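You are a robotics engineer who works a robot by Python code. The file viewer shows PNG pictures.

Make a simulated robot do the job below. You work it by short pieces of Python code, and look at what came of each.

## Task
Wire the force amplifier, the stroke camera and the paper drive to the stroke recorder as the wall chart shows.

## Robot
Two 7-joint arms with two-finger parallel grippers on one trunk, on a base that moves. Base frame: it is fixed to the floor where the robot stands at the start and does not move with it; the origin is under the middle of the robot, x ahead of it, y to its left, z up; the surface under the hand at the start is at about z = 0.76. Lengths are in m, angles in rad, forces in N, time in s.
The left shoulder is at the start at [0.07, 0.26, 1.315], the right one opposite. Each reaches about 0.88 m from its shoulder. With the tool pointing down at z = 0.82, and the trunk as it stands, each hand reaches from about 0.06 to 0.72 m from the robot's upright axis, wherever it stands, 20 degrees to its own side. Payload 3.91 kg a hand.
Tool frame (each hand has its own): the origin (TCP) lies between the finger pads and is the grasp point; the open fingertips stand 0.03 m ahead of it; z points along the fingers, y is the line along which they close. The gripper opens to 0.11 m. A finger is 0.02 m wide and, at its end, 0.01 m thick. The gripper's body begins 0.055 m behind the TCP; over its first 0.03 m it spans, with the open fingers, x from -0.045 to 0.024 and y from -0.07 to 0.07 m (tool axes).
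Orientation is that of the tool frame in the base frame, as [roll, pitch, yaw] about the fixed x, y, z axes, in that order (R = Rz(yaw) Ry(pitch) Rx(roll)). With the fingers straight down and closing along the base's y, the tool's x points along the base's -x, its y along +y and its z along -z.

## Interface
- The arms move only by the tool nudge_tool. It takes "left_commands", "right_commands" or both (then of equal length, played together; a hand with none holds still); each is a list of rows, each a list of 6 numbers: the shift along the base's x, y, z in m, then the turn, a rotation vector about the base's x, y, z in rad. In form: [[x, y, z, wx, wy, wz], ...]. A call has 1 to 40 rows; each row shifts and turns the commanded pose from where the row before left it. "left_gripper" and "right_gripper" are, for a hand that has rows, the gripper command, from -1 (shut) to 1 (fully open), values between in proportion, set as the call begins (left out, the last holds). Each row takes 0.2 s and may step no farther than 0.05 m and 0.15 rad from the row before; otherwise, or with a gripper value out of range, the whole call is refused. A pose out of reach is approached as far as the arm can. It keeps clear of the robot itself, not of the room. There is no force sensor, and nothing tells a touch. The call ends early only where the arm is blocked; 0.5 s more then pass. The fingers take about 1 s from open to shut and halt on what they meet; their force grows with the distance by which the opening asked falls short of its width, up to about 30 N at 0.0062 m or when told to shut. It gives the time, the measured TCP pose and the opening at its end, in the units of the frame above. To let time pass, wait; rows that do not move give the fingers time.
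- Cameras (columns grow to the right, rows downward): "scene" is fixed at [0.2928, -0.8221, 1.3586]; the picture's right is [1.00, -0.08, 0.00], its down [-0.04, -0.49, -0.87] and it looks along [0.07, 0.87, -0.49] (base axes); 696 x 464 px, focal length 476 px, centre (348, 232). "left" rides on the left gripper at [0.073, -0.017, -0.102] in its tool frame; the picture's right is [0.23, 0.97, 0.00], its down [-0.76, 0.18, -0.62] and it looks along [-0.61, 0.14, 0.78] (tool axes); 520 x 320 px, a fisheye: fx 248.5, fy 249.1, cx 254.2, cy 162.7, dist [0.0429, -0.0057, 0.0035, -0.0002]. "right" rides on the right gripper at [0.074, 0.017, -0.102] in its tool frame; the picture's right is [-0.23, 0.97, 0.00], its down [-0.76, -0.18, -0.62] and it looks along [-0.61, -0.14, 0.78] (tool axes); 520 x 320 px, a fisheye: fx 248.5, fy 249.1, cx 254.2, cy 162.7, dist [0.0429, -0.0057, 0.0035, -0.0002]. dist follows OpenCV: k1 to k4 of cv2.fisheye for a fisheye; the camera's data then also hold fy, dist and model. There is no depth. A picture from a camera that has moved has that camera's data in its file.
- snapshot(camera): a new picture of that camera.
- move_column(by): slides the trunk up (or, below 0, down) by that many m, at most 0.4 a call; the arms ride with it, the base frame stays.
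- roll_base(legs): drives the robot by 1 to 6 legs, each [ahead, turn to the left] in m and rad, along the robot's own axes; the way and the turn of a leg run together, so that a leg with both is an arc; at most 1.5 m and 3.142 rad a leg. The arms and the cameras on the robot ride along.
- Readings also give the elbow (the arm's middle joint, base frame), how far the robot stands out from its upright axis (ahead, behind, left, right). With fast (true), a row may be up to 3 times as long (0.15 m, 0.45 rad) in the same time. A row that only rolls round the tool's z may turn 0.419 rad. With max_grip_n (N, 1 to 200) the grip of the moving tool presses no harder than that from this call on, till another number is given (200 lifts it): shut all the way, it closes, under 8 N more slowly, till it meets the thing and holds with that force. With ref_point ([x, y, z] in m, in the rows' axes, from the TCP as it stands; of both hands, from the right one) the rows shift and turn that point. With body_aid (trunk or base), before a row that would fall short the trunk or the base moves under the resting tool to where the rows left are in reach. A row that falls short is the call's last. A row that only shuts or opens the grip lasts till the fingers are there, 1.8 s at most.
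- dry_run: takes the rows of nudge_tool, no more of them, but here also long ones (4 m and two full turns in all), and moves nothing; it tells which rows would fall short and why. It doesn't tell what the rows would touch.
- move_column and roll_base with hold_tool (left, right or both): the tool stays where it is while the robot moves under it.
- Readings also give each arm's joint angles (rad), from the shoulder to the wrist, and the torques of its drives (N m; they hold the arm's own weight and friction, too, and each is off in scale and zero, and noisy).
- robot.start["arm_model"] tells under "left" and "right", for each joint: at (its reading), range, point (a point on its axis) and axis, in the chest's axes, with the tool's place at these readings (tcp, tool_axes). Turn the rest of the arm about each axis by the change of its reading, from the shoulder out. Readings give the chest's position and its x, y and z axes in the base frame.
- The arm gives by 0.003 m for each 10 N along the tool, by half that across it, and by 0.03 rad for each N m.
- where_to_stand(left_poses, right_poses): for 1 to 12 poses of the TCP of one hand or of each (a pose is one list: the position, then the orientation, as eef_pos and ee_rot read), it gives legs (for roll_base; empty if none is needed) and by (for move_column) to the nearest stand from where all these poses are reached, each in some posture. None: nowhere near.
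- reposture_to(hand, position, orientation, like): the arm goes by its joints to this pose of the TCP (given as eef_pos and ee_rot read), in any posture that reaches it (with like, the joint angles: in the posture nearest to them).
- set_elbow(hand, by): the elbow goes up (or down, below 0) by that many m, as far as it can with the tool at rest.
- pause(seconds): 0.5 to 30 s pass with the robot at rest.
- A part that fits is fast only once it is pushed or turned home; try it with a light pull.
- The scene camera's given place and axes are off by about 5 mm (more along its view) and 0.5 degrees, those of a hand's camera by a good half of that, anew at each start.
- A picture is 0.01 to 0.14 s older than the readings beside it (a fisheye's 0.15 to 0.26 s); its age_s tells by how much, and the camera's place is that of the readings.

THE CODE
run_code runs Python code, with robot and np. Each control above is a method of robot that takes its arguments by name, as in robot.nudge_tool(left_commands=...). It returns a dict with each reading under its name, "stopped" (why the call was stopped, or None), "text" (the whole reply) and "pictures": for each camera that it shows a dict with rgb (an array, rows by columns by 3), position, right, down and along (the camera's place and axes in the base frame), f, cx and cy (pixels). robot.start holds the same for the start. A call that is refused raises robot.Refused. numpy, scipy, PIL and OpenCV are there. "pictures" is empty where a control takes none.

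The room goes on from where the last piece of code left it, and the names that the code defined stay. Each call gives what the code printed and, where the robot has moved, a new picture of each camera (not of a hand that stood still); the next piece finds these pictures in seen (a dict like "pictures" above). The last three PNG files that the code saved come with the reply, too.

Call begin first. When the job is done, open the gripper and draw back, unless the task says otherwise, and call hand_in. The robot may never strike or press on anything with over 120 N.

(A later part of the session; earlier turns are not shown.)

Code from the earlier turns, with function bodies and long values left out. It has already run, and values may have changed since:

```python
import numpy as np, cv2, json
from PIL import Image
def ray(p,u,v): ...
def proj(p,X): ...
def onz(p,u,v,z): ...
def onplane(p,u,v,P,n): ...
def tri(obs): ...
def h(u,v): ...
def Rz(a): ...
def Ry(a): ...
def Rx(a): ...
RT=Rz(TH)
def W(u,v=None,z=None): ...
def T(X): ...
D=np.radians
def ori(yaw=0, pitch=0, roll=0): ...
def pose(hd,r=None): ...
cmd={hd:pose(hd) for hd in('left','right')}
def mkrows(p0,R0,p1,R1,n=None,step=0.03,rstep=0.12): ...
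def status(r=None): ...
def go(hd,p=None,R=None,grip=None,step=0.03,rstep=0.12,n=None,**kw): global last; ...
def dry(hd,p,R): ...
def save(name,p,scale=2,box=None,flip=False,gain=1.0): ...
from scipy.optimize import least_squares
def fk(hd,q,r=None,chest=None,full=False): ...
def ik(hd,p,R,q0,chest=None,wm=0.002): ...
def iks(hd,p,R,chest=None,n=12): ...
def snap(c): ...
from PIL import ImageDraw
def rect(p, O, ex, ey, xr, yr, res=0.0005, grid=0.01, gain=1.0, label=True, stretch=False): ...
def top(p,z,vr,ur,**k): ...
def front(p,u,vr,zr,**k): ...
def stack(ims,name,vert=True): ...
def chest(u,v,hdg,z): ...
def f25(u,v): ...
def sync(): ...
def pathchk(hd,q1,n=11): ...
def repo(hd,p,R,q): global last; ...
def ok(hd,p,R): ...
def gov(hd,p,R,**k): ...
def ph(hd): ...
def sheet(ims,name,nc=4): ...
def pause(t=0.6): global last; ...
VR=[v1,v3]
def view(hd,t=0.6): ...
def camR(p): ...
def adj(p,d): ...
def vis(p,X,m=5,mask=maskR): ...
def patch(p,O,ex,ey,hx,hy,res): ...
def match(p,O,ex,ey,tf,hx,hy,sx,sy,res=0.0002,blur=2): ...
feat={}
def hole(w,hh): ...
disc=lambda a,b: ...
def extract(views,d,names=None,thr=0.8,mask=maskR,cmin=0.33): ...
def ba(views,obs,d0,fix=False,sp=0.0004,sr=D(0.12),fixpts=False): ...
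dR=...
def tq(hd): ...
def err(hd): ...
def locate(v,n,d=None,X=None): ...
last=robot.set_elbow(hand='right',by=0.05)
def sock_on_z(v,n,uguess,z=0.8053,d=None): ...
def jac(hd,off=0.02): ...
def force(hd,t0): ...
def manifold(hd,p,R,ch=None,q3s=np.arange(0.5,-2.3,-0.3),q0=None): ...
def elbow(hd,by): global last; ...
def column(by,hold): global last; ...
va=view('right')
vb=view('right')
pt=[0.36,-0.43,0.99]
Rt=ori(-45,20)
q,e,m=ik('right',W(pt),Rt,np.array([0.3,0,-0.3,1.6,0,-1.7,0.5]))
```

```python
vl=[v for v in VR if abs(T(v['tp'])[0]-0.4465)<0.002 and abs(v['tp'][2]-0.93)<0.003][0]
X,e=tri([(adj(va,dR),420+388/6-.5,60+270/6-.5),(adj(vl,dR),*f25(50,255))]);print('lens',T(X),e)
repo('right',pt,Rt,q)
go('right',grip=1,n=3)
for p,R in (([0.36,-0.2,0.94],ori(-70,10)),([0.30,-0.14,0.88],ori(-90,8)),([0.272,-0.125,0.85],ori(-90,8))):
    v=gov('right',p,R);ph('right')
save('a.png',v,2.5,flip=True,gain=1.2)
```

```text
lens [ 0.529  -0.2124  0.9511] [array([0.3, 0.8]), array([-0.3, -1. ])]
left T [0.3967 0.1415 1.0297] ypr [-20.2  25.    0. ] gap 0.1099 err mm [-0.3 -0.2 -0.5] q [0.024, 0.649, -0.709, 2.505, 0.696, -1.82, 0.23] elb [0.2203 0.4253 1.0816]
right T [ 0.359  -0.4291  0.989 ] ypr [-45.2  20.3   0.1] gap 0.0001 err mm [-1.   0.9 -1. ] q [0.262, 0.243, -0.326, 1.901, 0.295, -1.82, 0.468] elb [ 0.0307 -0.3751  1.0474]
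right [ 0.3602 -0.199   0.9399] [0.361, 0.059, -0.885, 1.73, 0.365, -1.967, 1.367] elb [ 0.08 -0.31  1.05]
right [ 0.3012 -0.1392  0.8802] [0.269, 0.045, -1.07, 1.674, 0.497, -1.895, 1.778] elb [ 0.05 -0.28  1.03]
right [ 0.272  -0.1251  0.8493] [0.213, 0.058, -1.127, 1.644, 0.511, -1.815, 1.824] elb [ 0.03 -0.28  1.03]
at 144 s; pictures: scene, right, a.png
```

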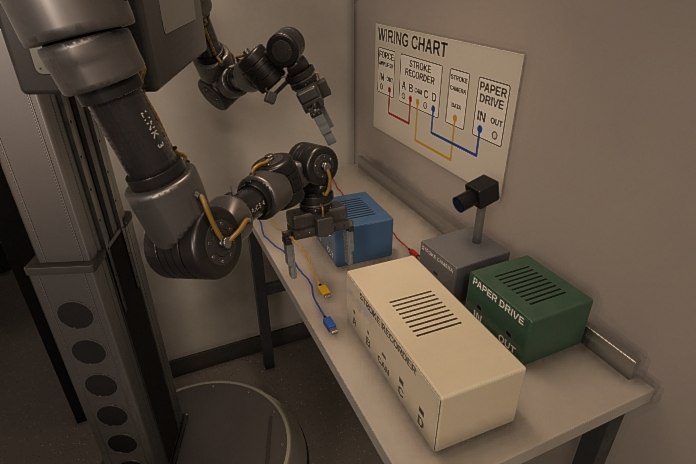

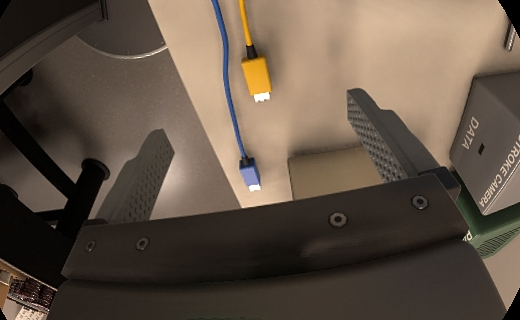

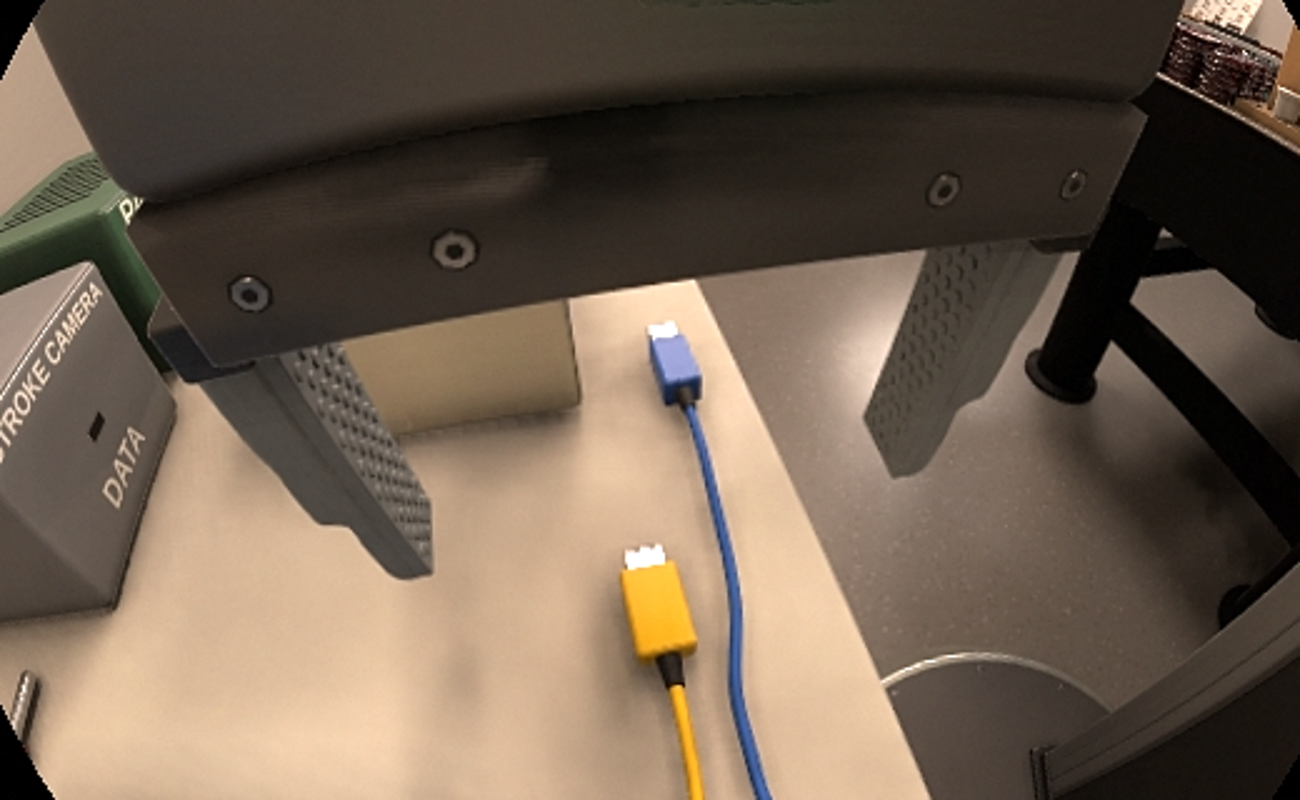

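```python
PV=[VR[-2],VR[-1]]
for p,R in (([0.262,-0.115,0.82],ori(-90,8)),([0.262,-0.15,0.83],ori(-90,0)),([0.262,-0.14,0.84],ori(-50,15)),([0.262,-0.14,0.84],ori(-25,15))):
    v=gov('right',p,R);ph('right')
    if v: PV.append(v)
sheet([top(adj(v,dR),0.770,(-0.17,-0.09),(0.235,0.30),res=0.00018,grid=0.01) for v in PV],'a.png',3)
sheet([top(adj(v,dR),0.774,(-0.28,-0.20),(0.215,0.28),res=0.00018,grid=0.01) for v in PV],'b.png',3)
```

```text
right [ 0.2633 -0.1142  0.8199] [0.173, 0.037, -1.131, 1.562, 0.515, -1.721, 1.824] elb [ 0.02 -0.27  1.02]
right [ 0.2623 -0.1506  0.8302] [0.038, 0.035, -0.833, 1.679, 0.482, -1.691, 1.574] elb [-0.02 -0.26  1.02]
right [ 0.2618 -0.1399  0.8387] [0.237, 0.188, -1.25, 1.73, 0.26, -1.679, 1.499] elb [ 0.02 -0.33  1.03]
right [ 0.2618 -0.1399  0.8393] [0.168, 0.223, -1.138, 1.787, 0.084, -1.567, 1.15] elb [-0.   -0.33  1.03]
at 151 s; pictures: scene, right, a.png, b.png
```

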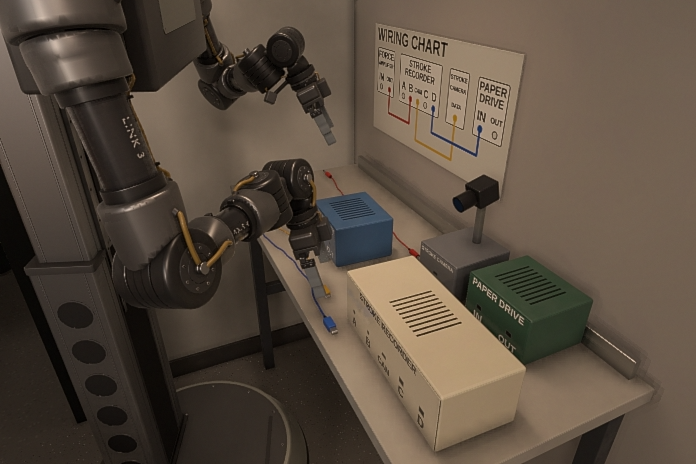

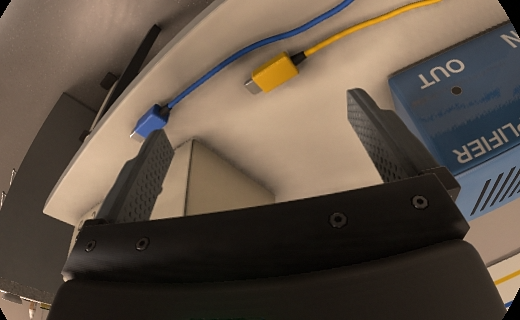

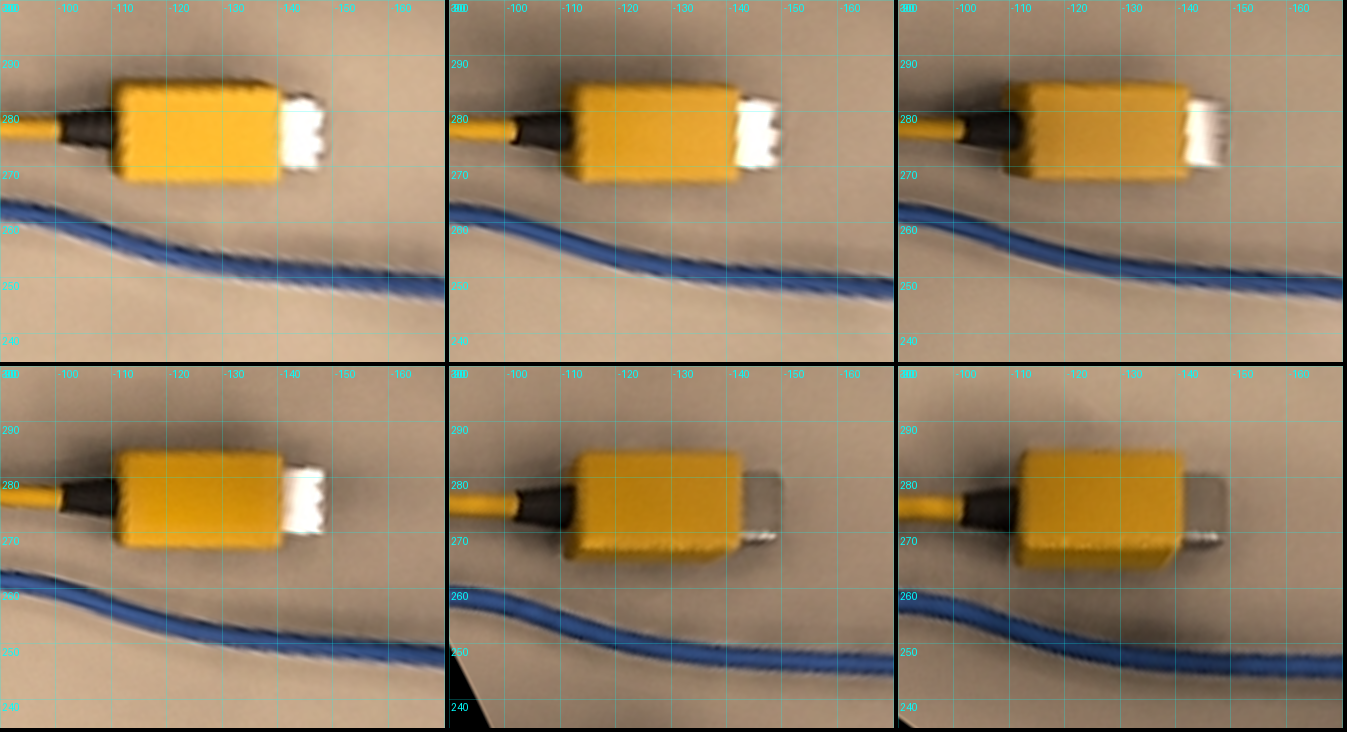

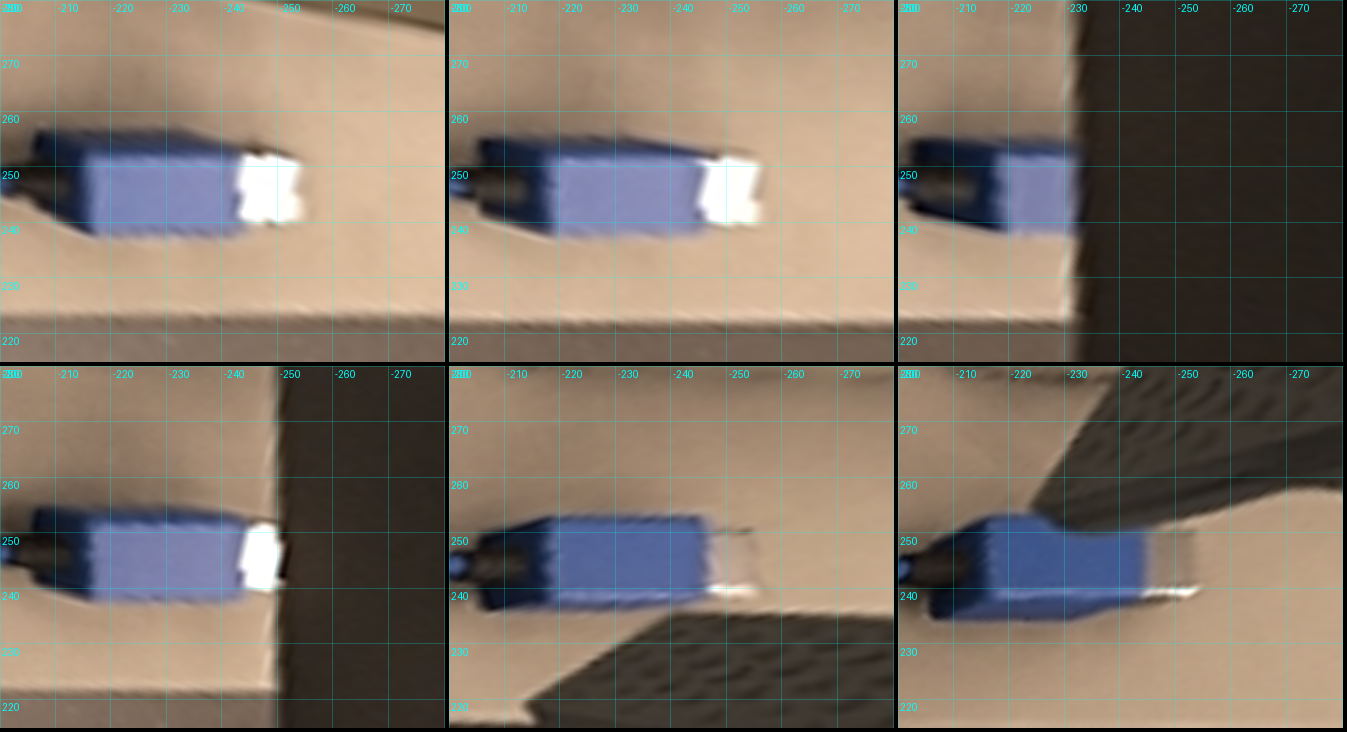

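```python
from scipy.spatial import ConvexHull
def boxpts(c,R,dims):
    s_=np.array([[i,j,k] for i in(-.5,.5) for j in(-.5,.5) for k in(-.5,.5)])
    return c+(s_*dims)@R.T
def hull_sd(uv,G):
    eq=ConvexHull(uv).equations
    return (G@eq[:,:2].T+eq[:,2]).max(-1)
def colmap(rgb,col):
    a=rgb.astype(float)+2;s_=a.sum(2)
    if col=='y': return np.clip(((a[...,0]-a[...,2])/s_-0.18)/0.25,0,1)
    if col=='b': return np.clip(((a[...,2]-a[...,0])/s_+0.08)/0.16,0,1)
    if col=='r': return np.clip(((a[...,0]-a[...,1])/s_-0.12)/0.25,0,1)
def fitbox(views,col,x0,sig,d=None):
    d=dR if d is None else d
    data=[]
    def model(x): return boxpts(np.array(x[:3]),Rz(x[6]),np.array(x[3:6]))@RT.T
    for v in views:
        p=adj(v,d);uv=proj(p,model(x0));lo=np.floor(uv.min(0)-6).astype(int);hi=np.ceil(uv.max(0)+6).astype(int)
        G=np.stack(np.meshgrid(np.arange(lo[0],hi[0]),np.arange(lo[1],hi[1])),-1)
        data.append((v,G,colmap(v['rgb'],col)[lo[1]:hi[1],lo[0]:hi[0]]))
    def f(x):
        r=[];P=model(x)
        for i,(v,G,m) in enumerate(data):
            e=x[7+3*i:10+3*i];sd=hull_sd(proj(adj(v,d),P+e),G)
            r.append((1/(1+np.exp(np.clip(sd/0.45,-30,30)))-m).ravel()/0.5)
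        return np.r_[np.concatenate(r),x[7:]/0.0005,(x[:7]-x0)/sig]
    r=least_squares(f,np.r_[x0,np.zeros(3*len(views))],x_scale=1e-3,loss='soft_l1',diff_step=None)
    return r.x[:7],r.x[7:].reshape(-1,3)
x,e=fitbox(PV,'y',np.array([0.276,-0.126,0.7655,0.0175,0.03,0.01,0]),0.01);print(x,'top',x[2]+x[5]/2,'bot',x[2]-x[5]/2);print(e*1000)
x,e=fitbox([PV[0],PV[1],PV[4],VR[20]],'b',np.array([0.246,-0.231,0.767,0.016,0.03,0.014,0]),0.01);print(x,'top',x[2]+x[5]/2,'bot',x[2]-x[5]/2);print(e*1000)
```

```text
[ 0.276  -0.1264  0.7675  0.0173  0.0283  0.0066 -0.0072] top 0.7708098301124338 bot 0.7642048390503415
[[-0.2129  0.5687 -1.4493]
 [ 0.5349 -0.247  -0.1426]
 [ 0.8093 -0.278  -0.4884]
 [-0.0711  1.033   1.2326]
 [-0.0879 -0.9673  0.1859]
 [-0.9029  0.0831  0.431 ]]
Traceback (most recent call last):
  File "code36", line 31, in <module>
    x,e=fitbox([PV[0],PV[1],PV[4],VR[20]],'b',np.array([0.246,-0.231,0.767,0.016,0.03,0.014,0]),0.01);print(x,'top',x[2]+x[5]/2,'bot',x[2]-x[5]/2);print(e*1000)
        ~~~~~~^^^^^^^^^^^^^^^^^^^^^^^^^^^^^^^^^^^^^^^^^^^^^^^^^^^^^^^^^^^^^^^^^^^^^^^^^^^^^^^^^^^^^^^
  File "code36", line 28, in fitbox
    r=least_squares(f,np.r_[x0,np.zeros(3*len(views))],x_scale=1e-3,loss='soft_l1',diff_step=None)
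  File "code36", line 26, in f
    r.append((1/(1+np.exp(np.clip(sd/0.45,-30,30)))-m).ravel()/0.5)
              ~~~~~~~~~~~~~~~~~~~~~~~~~~~~~~~~~~~~~^~
ValueError: operands could not be broadcast together with shapes (51,46) (0,46)
at 151 s; pictures: none, as the robot has not moved
```

```python
def G(gap): return float(np.clip(gap/0.055-1,-1,1))
go('right',[0.279,-0.155,0.84],ori(-90,8),grip=G(0.030))
assert ok('right',[0.279,-0.155,0.788],ori(-90,8))
go('right',[0.279,-0.155,0.803],step=0.012)
v=view('right');ph('right');print(last['right_finger_gap'],err('right'))
save('a.png',v,6,box=(160,50,360,200),flip=True,gain=1.1)
```

```text
right [ 0.2799 -0.1546  0.8032] [0.152, 0.045, -0.995, 1.503, 0.497, -1.642, 1.702] elb [ 0.01 -0.27  1.02]
0.03 (array([0.9, 0.4, 0.2]), array([-0.31, -0.03,  0.18]))
at 156 s; pictures: scene, right, a.png
```

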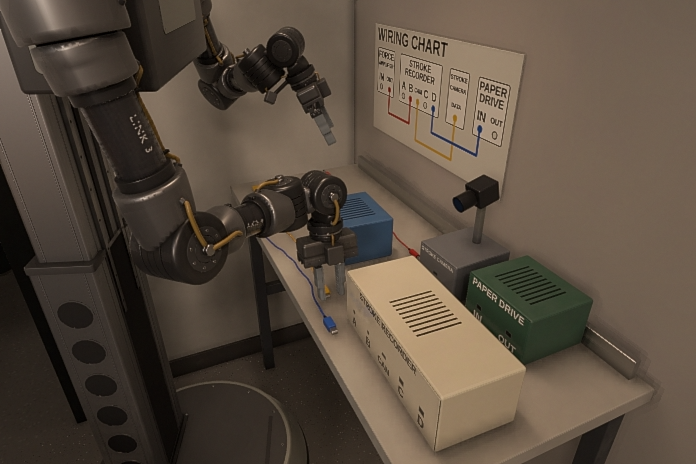

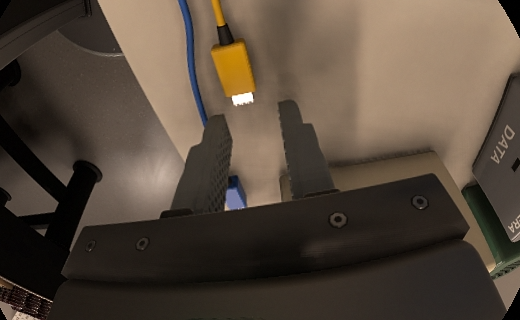

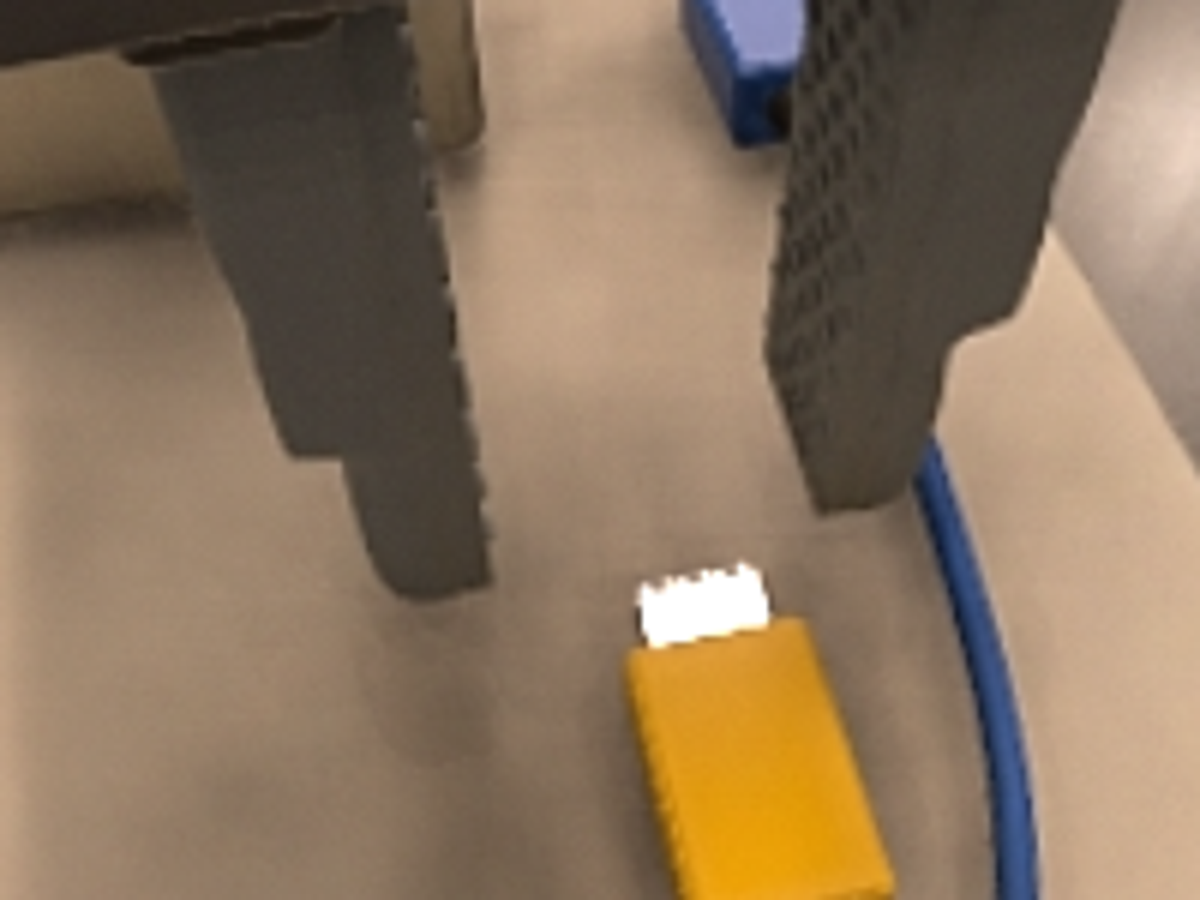

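```python
t0=tq('right')
for z in (0.797,0.795,0.793,0.791,0.789,0.787):
    go('right',[0.279,-0.155,z],step=0.003);pause(0.5)
    print(z,T(pose('right')[0]),err('right'),force('right',t0))
    if err('right')[0][2]>2.5:break
v=view('right')
# fingertip corners against the model
p=adj(v,dR);tp,tR=pose('right');g=last['right_finger_gap']
im=Image.fromarray(v['rgb'][70:170,180:330]).resize((1200,800),Image.BICUBIC);d=ImageDraw.Draw(im)
for sy in(-1,1):
    c=[proj(p,tp+tR@np.array([x,sy*(g/2+t),z])) for x,t,z in((0.01,0,0),(0.01,0,0.03),(-0.01,0,0.03),(-0.01,0,0),(-0.01,0,0.03),(0.01,0,0.03),(0.01,0.01,0.03))]
    d.line([((a-180+.5)*8,(b-70+.5)*8) for a,b in c],fill=(0,255,0))
im.save('a.png')
```

```text
0.797 [ 0.2796 -0.1548  0.7962] (array([ 0.6,  0.2, -0.8]), array([-0.31, -0.15,  0.2 ])) [-0.1  0.3  0.3]
0.795 [ 0.2797 -0.1558  0.793 ] (array([ 0.7, -0.8, -2. ]), array([-0.31, -0.03,  0.18])) [ 0.1  0.4 -0.5]
0.793 [ 0.2804 -0.156   0.7929] (array([ 1.4, -1. , -0.1]), array([-0.31, -0.03,  0.18])) [-0.2  0.6 -1.9]
0.791 [ 0.281  -0.1554  0.79  ] (array([ 2. , -0.4, -1. ]), array([-0.31, -0.03,  0.18])) [ 0.3  1.2 -3.1]
0.789 [ 0.281  -0.1553  0.79  ] (array([ 2. , -0.3,  1. ]), array([-0.31, -0.03,  0.18])) [ 1.7  2.2 -8.3]
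0.787 [ 0.281  -0.1554  0.79  ] (array([ 2. , -0.4,  3. ]), array([-0.31, -0.03,  0.18])) [  2.8   3.4 -13.8]
at 162 s; pictures: scene, right, a.png
```

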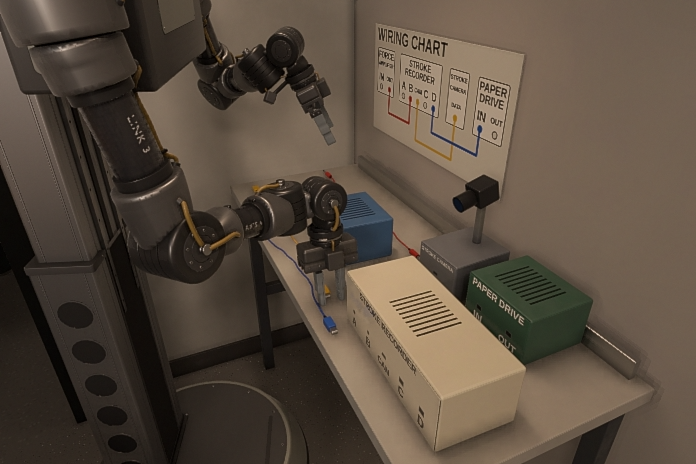

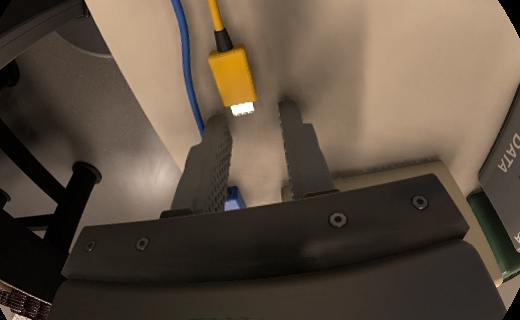

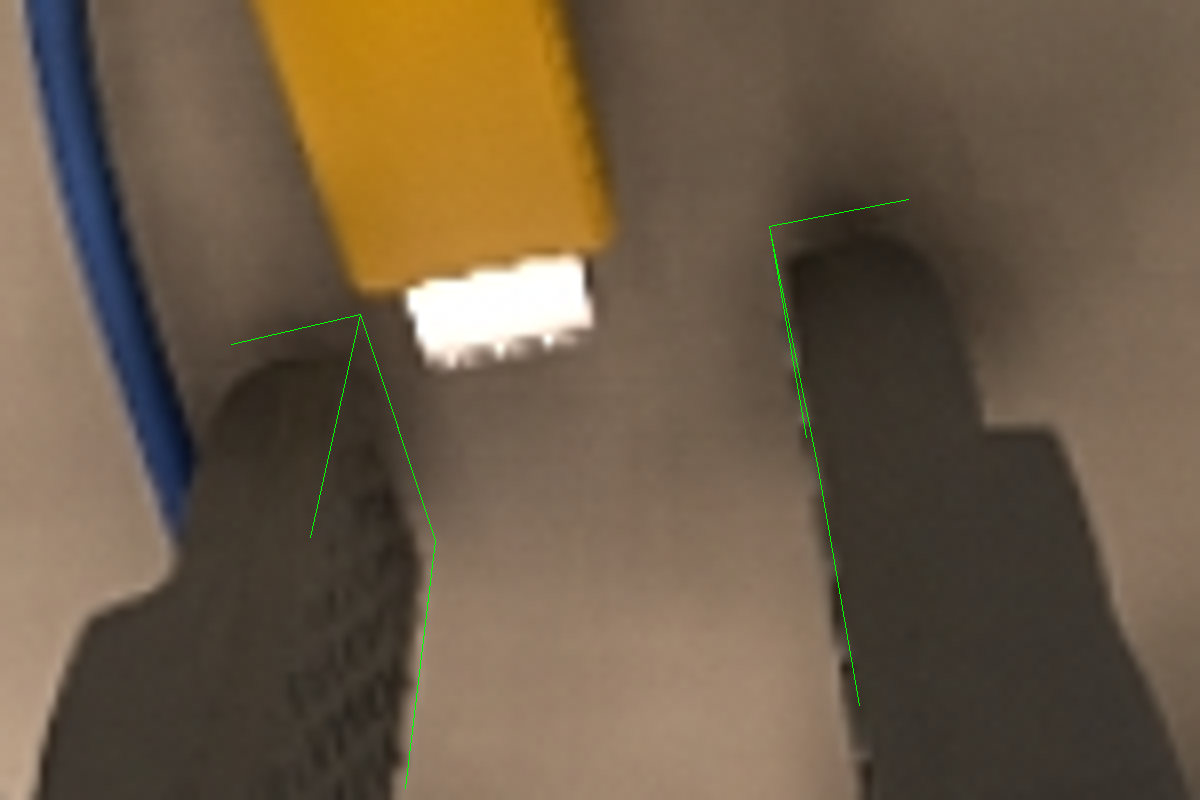

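```python
go('right',[0.279,-0.155,0.7935],step=0.004)
go('right',[0.2755,-0.152,0.7930],grip=G(0.034),step=0.002,n=3)
go('right',[0.2755,-0.1215,0.7925],step=0.005)
v=view('right');print(T(pose('right')[0]),err('right'),last['right_finger_gap'])
save('a.png',v,6,box=(160,50,360,200),flip=True,gain=1.2)
top(adj(v,dR),0.7705,(-0.17,-0.09),(0.235,0.30),res=0.00012,grid=0.01).save('b.png')
```

```text
[ 0.2763 -0.1205  0.7916] (array([ 0.8,  1. , -0.9]), array([ 0.15, -0.32,  0.34])) 0.034
at 166 s; pictures: scene, right, a.png, b.png
```

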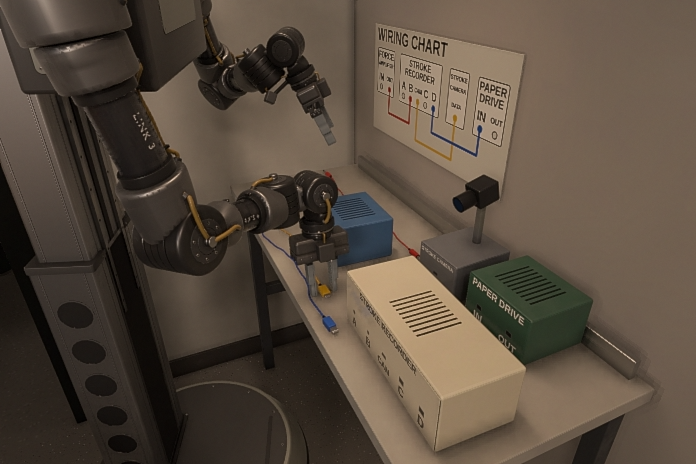

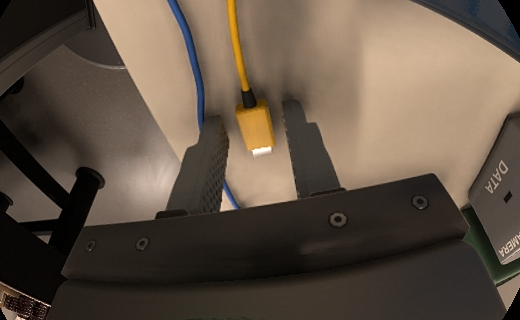

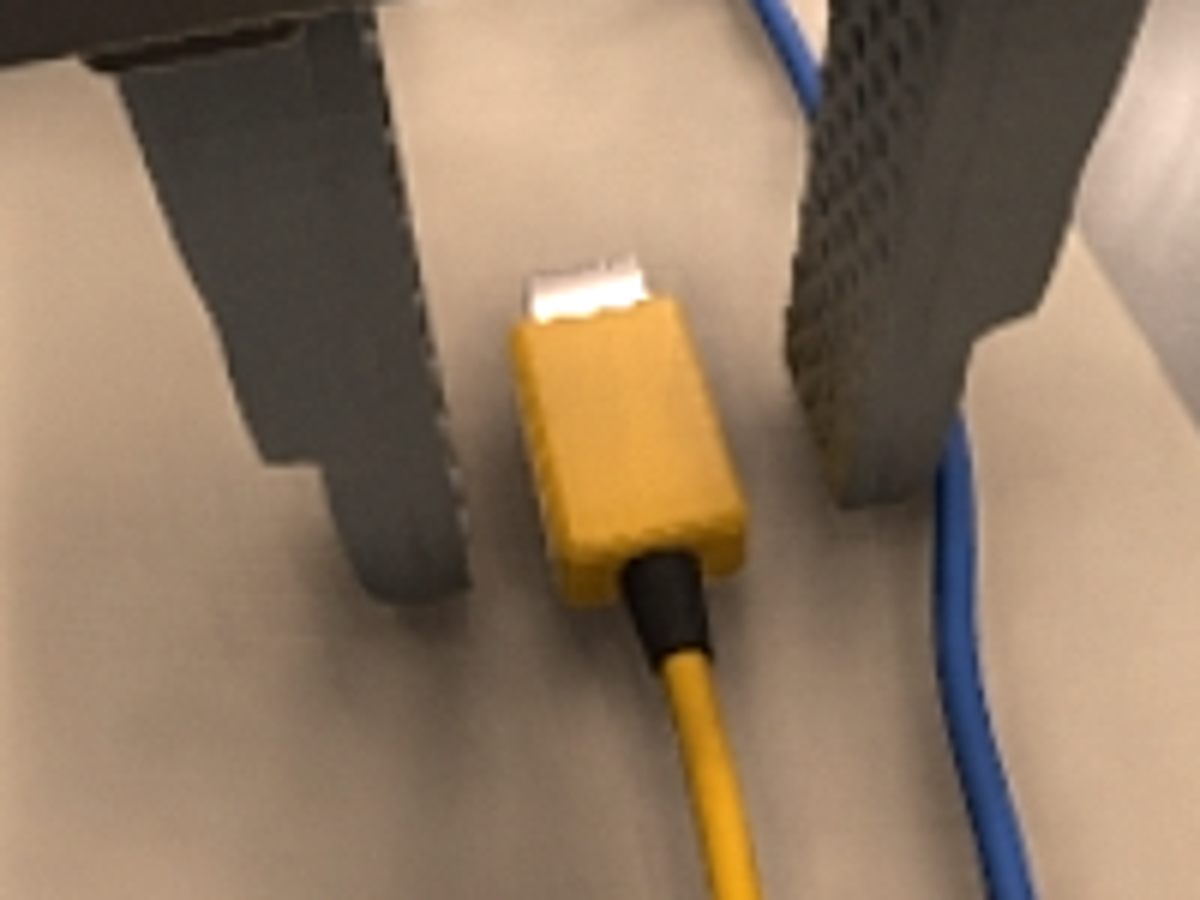

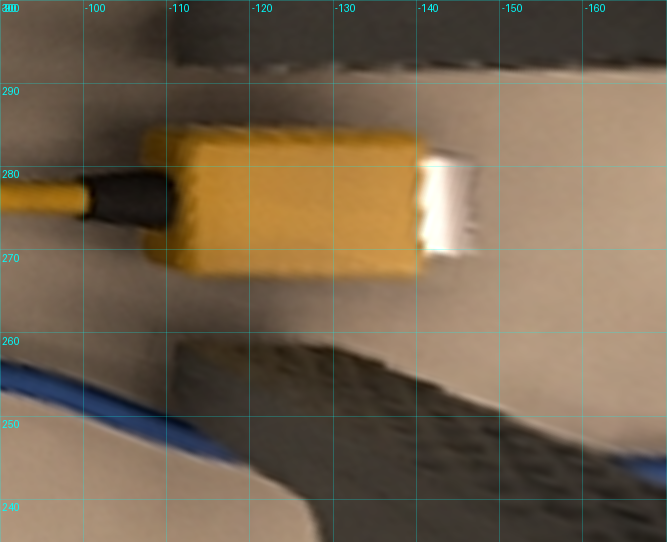

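```python
go('right',grip=G(0.019),n=3)
go('right',grip=-1,n=4)
gY0=view('right');print(T(pose('right')[0]),err('right'),last['right_finger_gap'])
go('right',[0.278,-0.125,0.83],step=0.008)
gY1=view('right');print(last['right_finger_gap'])
def crop(v,box=(215,80,305,180),s=7,gain=1.2,flip=True):
    a=np.clip(v['rgb'][box[1]:box[3],box[0]:box[2]].astype(float)*gain,0,255).astype(np.uint8)
    if flip:a=a[::-1,::-1]
    return Image.fromarray(a).resize((a.shape[1]*s,a.shape[0]*s),Image.BICUBIC)
sheet([crop(gY0),crop(gY1)],'a.png',2)
top(adj(gY0,dR),0.7695,(-0.17,-0.09),(0.245,0.30),res=0.0001,grid=0.005).save('b.png')
```

```text
[ 0.2759 -0.1219  0.7926] (array([ 0.4, -0.4,  0.1]), array([ 0.15, -0.2 ,  0.32])) 0.0168
0.0168
at 171 s; pictures: scene, right, a.png, b.png
```

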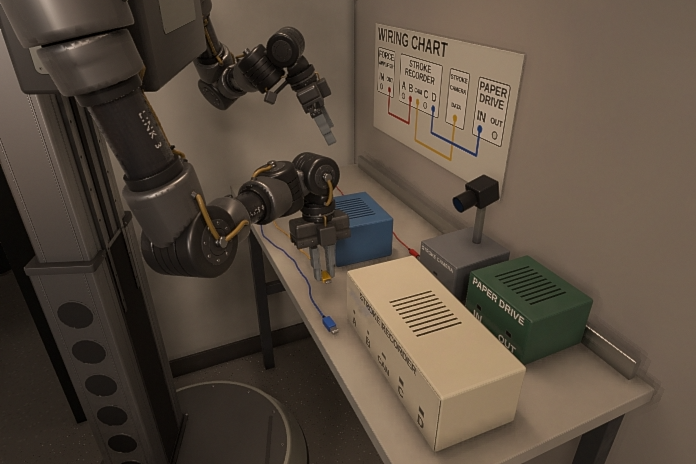

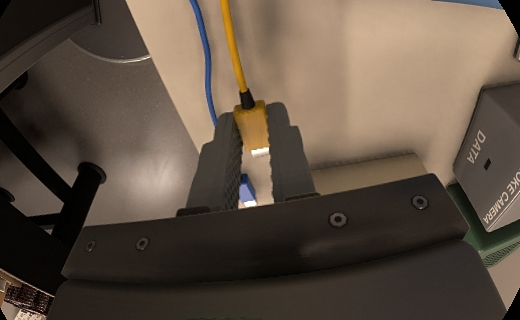

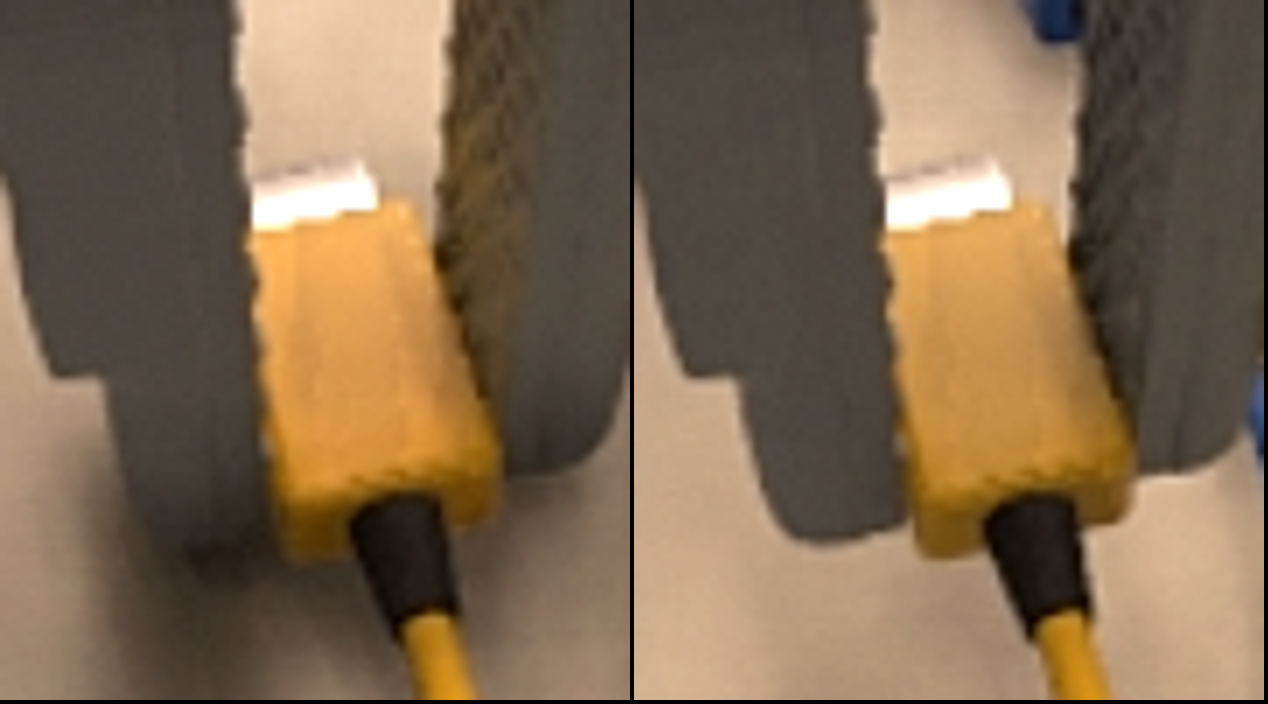

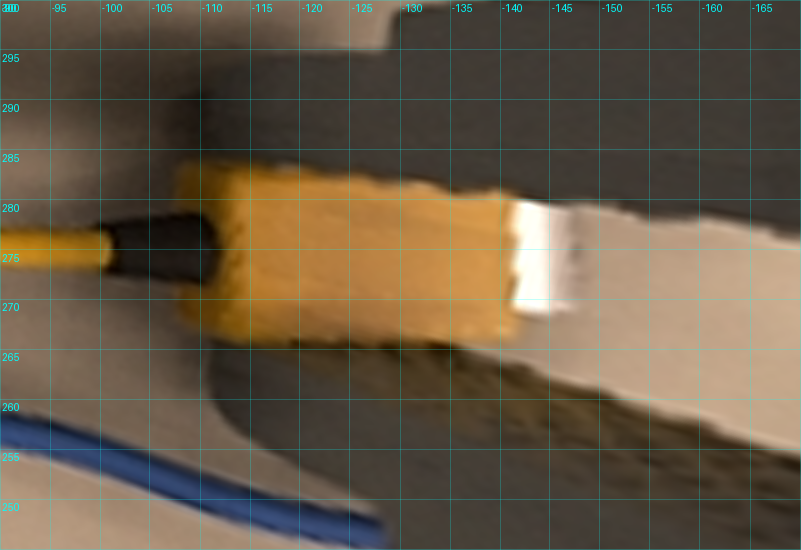

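```python
def okpath(hd,wps):
    p0,R0=cmd[hd];rows=[]
    for p,R in wps:
        rows+=mkrows(p0,R0,W(p),R,step=0.05,rstep=0.2);p0,R0=W(p),R
    t=robot.dry_run(**{hd+'_commands':rows})['text']
    if 'every row is in reach' in t: return True
    print(t);return False
class Held:
    # plug pose in the (calibrated) camera frame: tip centre and axes (x forward, y left, z up)
    def __init__(s_,v,tip,Rp,d=None):
        s_.d=dR if d is None else d
        p=adj(v,s_.d);M=camR(p);s_.t=M.T@(W(tip)-p['position']);s_.R=M.T@RT@Rp
    def at(s_,v):
        p=adj(v,s_.d);M=camR(p);return T(p['position']+M@s_.t),RT.T@M@s_.R
HY=Held(gY0,[0.2747,-0.150,0.7652],Rz(D(-90)))
wps=[([0.31,-0.135,0.845],ori(-75,8)),([0.38,-0.145,0.845],ori(-35,8)),([0.445,-0.16,0.84],ori(3,8))]
assert okpath('right',wps+[([0.448,-0.217,0.833],ori(3,8)),([0.478,-0.217,0.833],ori(3,8))])
for p,R in wps: go('right',p,R,step=0.015,rstep=0.08)
v=view('right');ph('right');print(HY.at(v))
sheet([crop(gY1),crop(v)],'a.png',2)
```

```text
right [ 0.4452 -0.1596  0.8379] [0.407, -0.148, -0.534, 1.136, -0.391, -1.41, 0.541] elb [ 0.13 -0.25  1.06]
(array([ 0.4728, -0.1594,  0.8131]), array([[ 0.9988, -0.0482, -0.0027],
       [ 0.0483,  0.9988,  0.0061],
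       [ 0.0024, -0.0062,  1.    ]]))
at 177 s; pictures: scene, right, a.png
```

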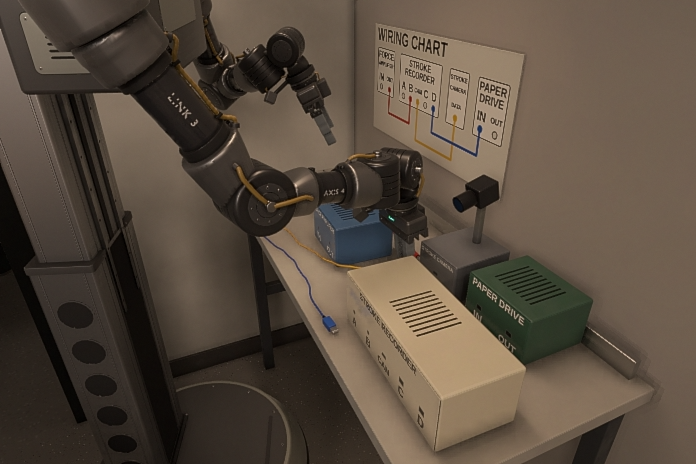

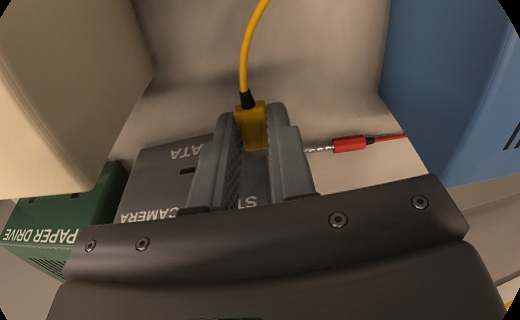

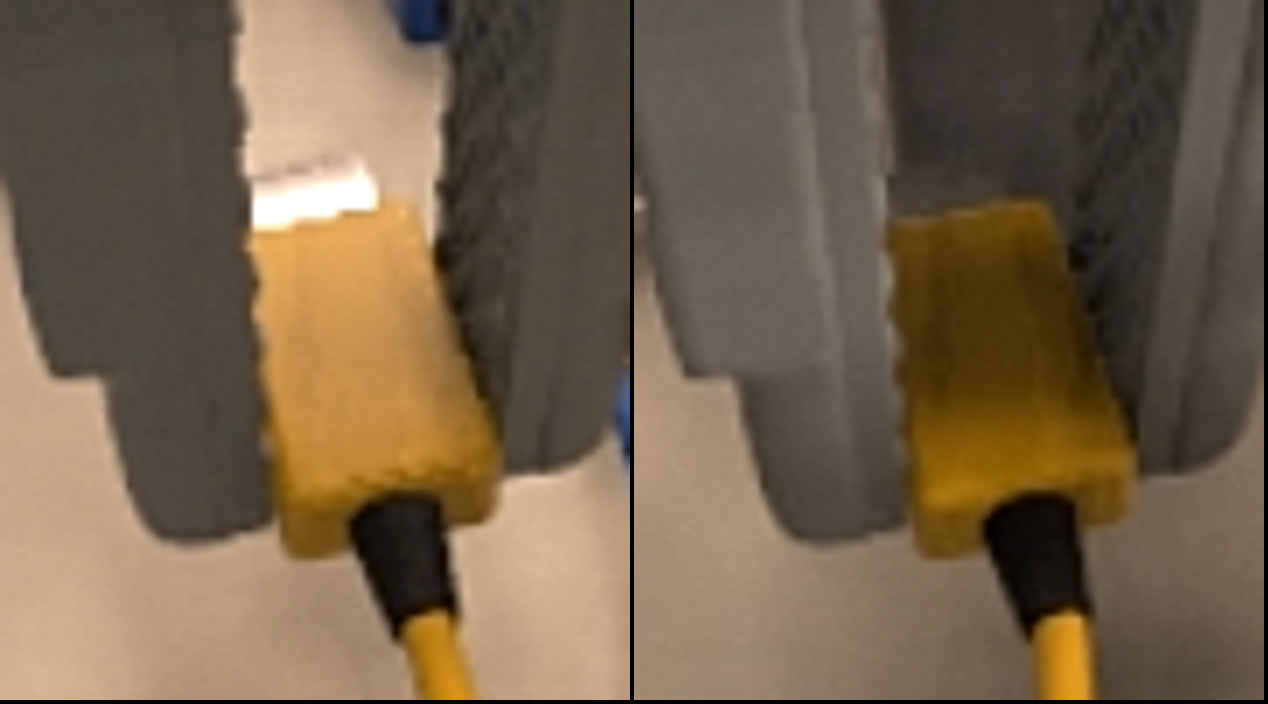

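```python
go('right',[0.448,-0.2185,0.8325],ori(3,8),step=0.01)
v=view('right');print(HY.at(v)[0],err('right'))
def face(v,X,yaw,hw=0.02,hh=0.012,res=0.00008,grid=0.005,gain=2.5,d=None,**k):
    return rect(adj(v,dR if d is None else d),X,Rz(D(yaw))[:,1],[0,0,1],(hw,-hw),(hh,-hh),res=res,grid=grid,gain=gain,**k)
XD=feat['DATA']['X']
stack([face(w,XD,3,0.065,0.05,0.00025,0.01,2.0) for w in (VR[19],VR[21])],'b.png',False)
stack([crop(v,box=(215,100,305,200),gain=2.5),face(v,XD,3)],'a.png',False)
print(locate(v,'DATA'))
```

```text
[ 0.4754 -0.2174  0.8053] (array([ 0.4, -0.4, -0.4]), array([-0.21,  0.03, -0.13]))
(array([ 0.4868, -0.2208,  0.8041]), np.float32(0.65617))
at 179 s; pictures: scene, right, b.png, a.png
```

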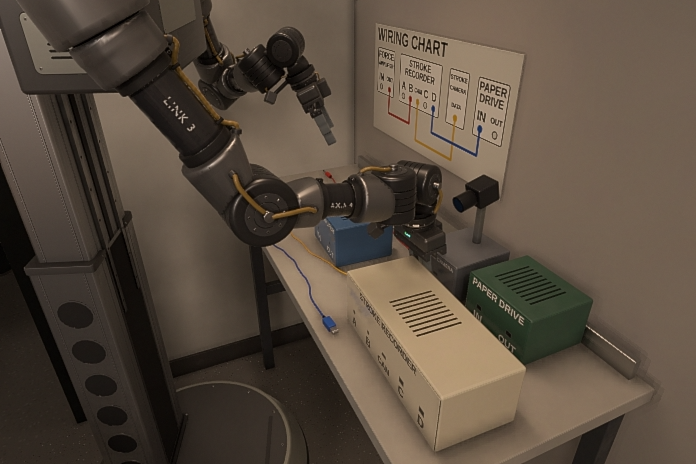

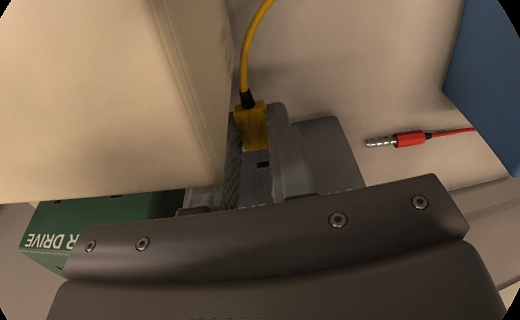

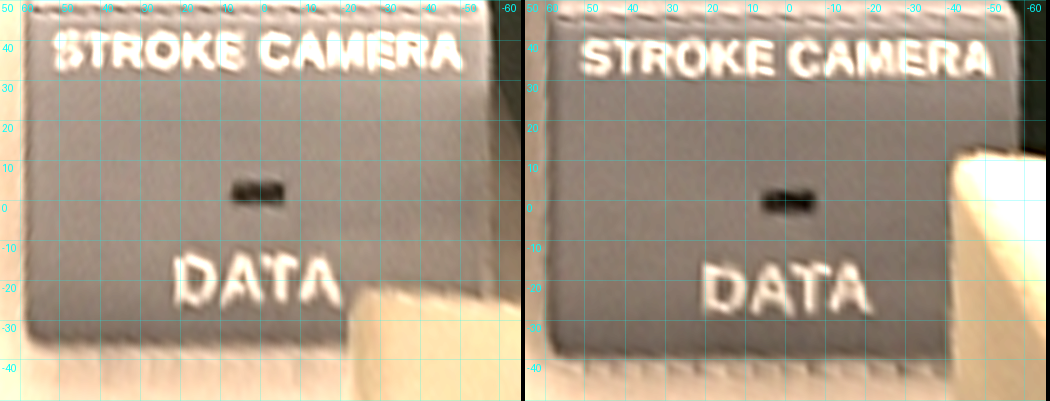

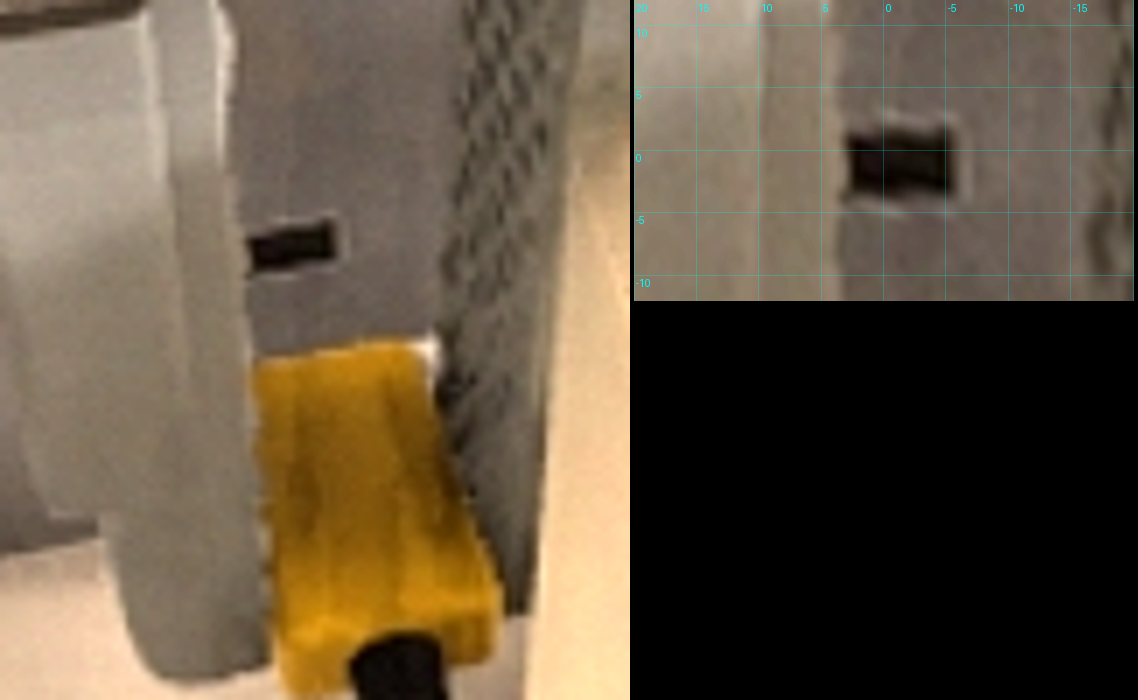

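```python
def halfhole(w,hh,x0=-0.0025):
    # template centred at x0 left of the socket's centre (negative = to the right)
    return lambda a,b:1.-((abs(a+x0)<w/2)&(abs(b)<hh/2))
def meas(v,H,X,yaw,tf,x0,hx,hy,y0=0):
    F=Rz(D(yaw));p=adj(v,H.d)
    S,c=match(p,X+x0*F[:,1]+[0,0,y0],F[:,1],[0,0,1],tf,hx,hy,0.003,0.003,res=0.0001,blur=4)
    tip,Rp=H.at(v)
    if S is None: return (X-tip)@F,(X-tip)@F,0
    S=S-x0*F[:,1]-[0,0,y0]
    return (S-tip)@F,(X-tip)@F,c
def step(hd,yaw,d,**k):
    return go(hd,T(cmd[hd][0])+Rz(D(yaw))@np.array(d,float),**k)
tfY=halfhole(0.0125,0.0052,-0.0045)
def mY(v): 
    a,b,c=meas(v,HY,XD,3,tfY,-0.0045,0.0045,0.0045);print('seen',np.round(a*1000,2),'by readings',np.round(b*1000,2),'c%.2f'%c,err('right'));return a
a=mY(v);ims=[]
for i in range(3):
    step('right',3,[0.0025,a[1]*0.8,a[2]*0.6],step=0.002);v=view('right');a=mY(v);ims.append(crop(v,box=(225,125,295,185),gain=2.8,s=6))
sheet(ims,'a.png',3)
```

```text
seen [11.4   0.09 -1.21] by readings [11.4  -0.58 -0.08] c0.98 (array([ 0.4, -0.4, -0.4]), array([-0.21,  0.03, -0.13]))
seen [ 9.12 -0.46 -1.03] by readings [ 9.12 -0.25 -1.07] c0.97 (array([ 0.8, -0.4, -0.2]), array([-0.15, -0.03, -0.18]))
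seen [5.42 0.93 1.27] by readings [5.42 0.51 1.35] c0.98 (array([ 0.7, -1.1, -0.6]), array([-0.2 , -0.03, -0.19]))
seen [ 4.15 -0.31 -0.06] by readings [ 4.15 -0.25 -0.53] c0.86 (array([ 0. , -0.9, -1.1]), array([-0.15, -0.03, -0.18]))
at 184 s; pictures: scene, right, a.png
```

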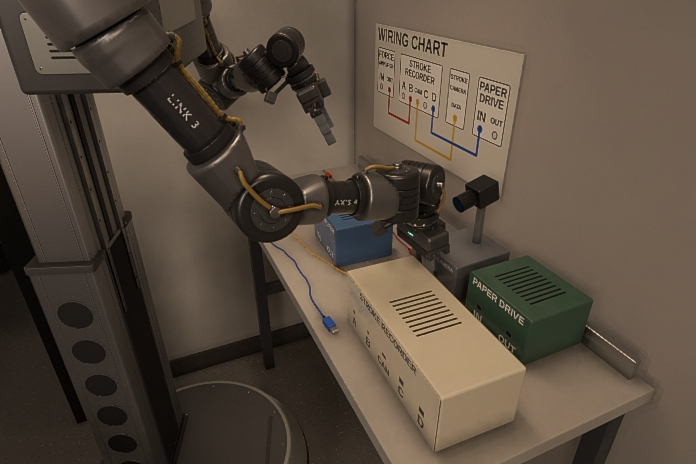

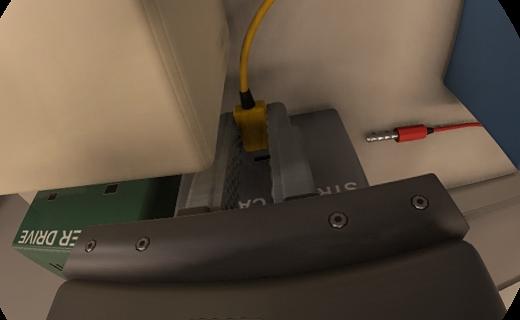

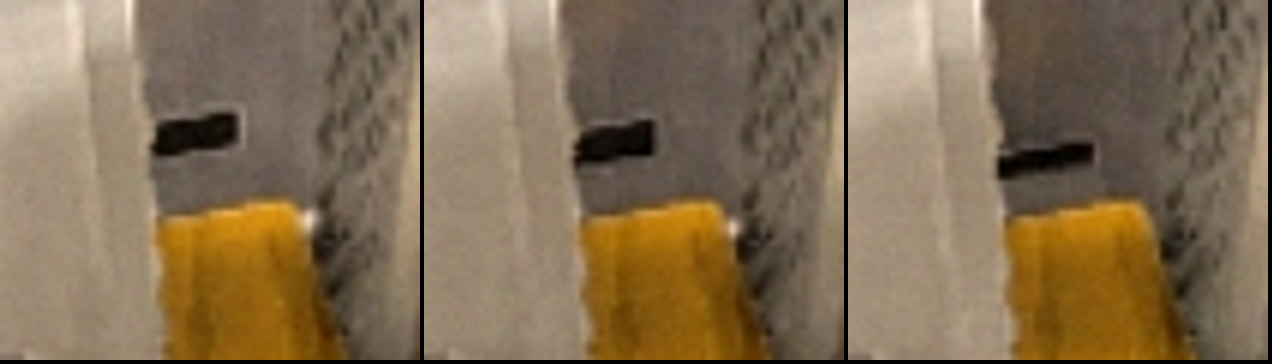

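```python
t0=tq('right');ims=[]
def rep(v,H,X,yaw,hd='right'):
    tip,Rp=H.at(v);b=(X-tip)@Rz(D(yaw));F=force(hd,t0)@Rz(D(yaw))
    print('to socket',np.round(b*1000,2),'F',np.round(F,1),'err',*err(hd));return b,F
for dd in ([0.002,-0.0002,-0.0005],[0.002,0,0],[0.002,0,0],[0.002,0,0]):
    step('right',3,dd,step=0.001);v=view('right');b,F=rep(v,HY,XD,3);ims.append(crop(v,box=(225,125,295,185),gain=2.8,s=6))
    if F[0]>5:break
sheet(ims,'a.png',3)
```

```text
to socket [ 1.64  0.19 -0.64] F [-1.  -0.4 -0.1] err [ 0.2 -0.8  0.2] [-0.09 -0.08 -0.06]
to socket [-0.11  0.01  0.74] F [ 3.5  0.5 -2.4] err [ 0.3 -1.1 -0.1] [-0.32  0.02 -0.21]
to socket [-0.59  0.71  0.06] F [ 5.1  0.4 -2.9] err [-1.  -0.6 -1.2] [-0.32  0.02 -0.21]
at 188 s; pictures: scene, right, a.png
```

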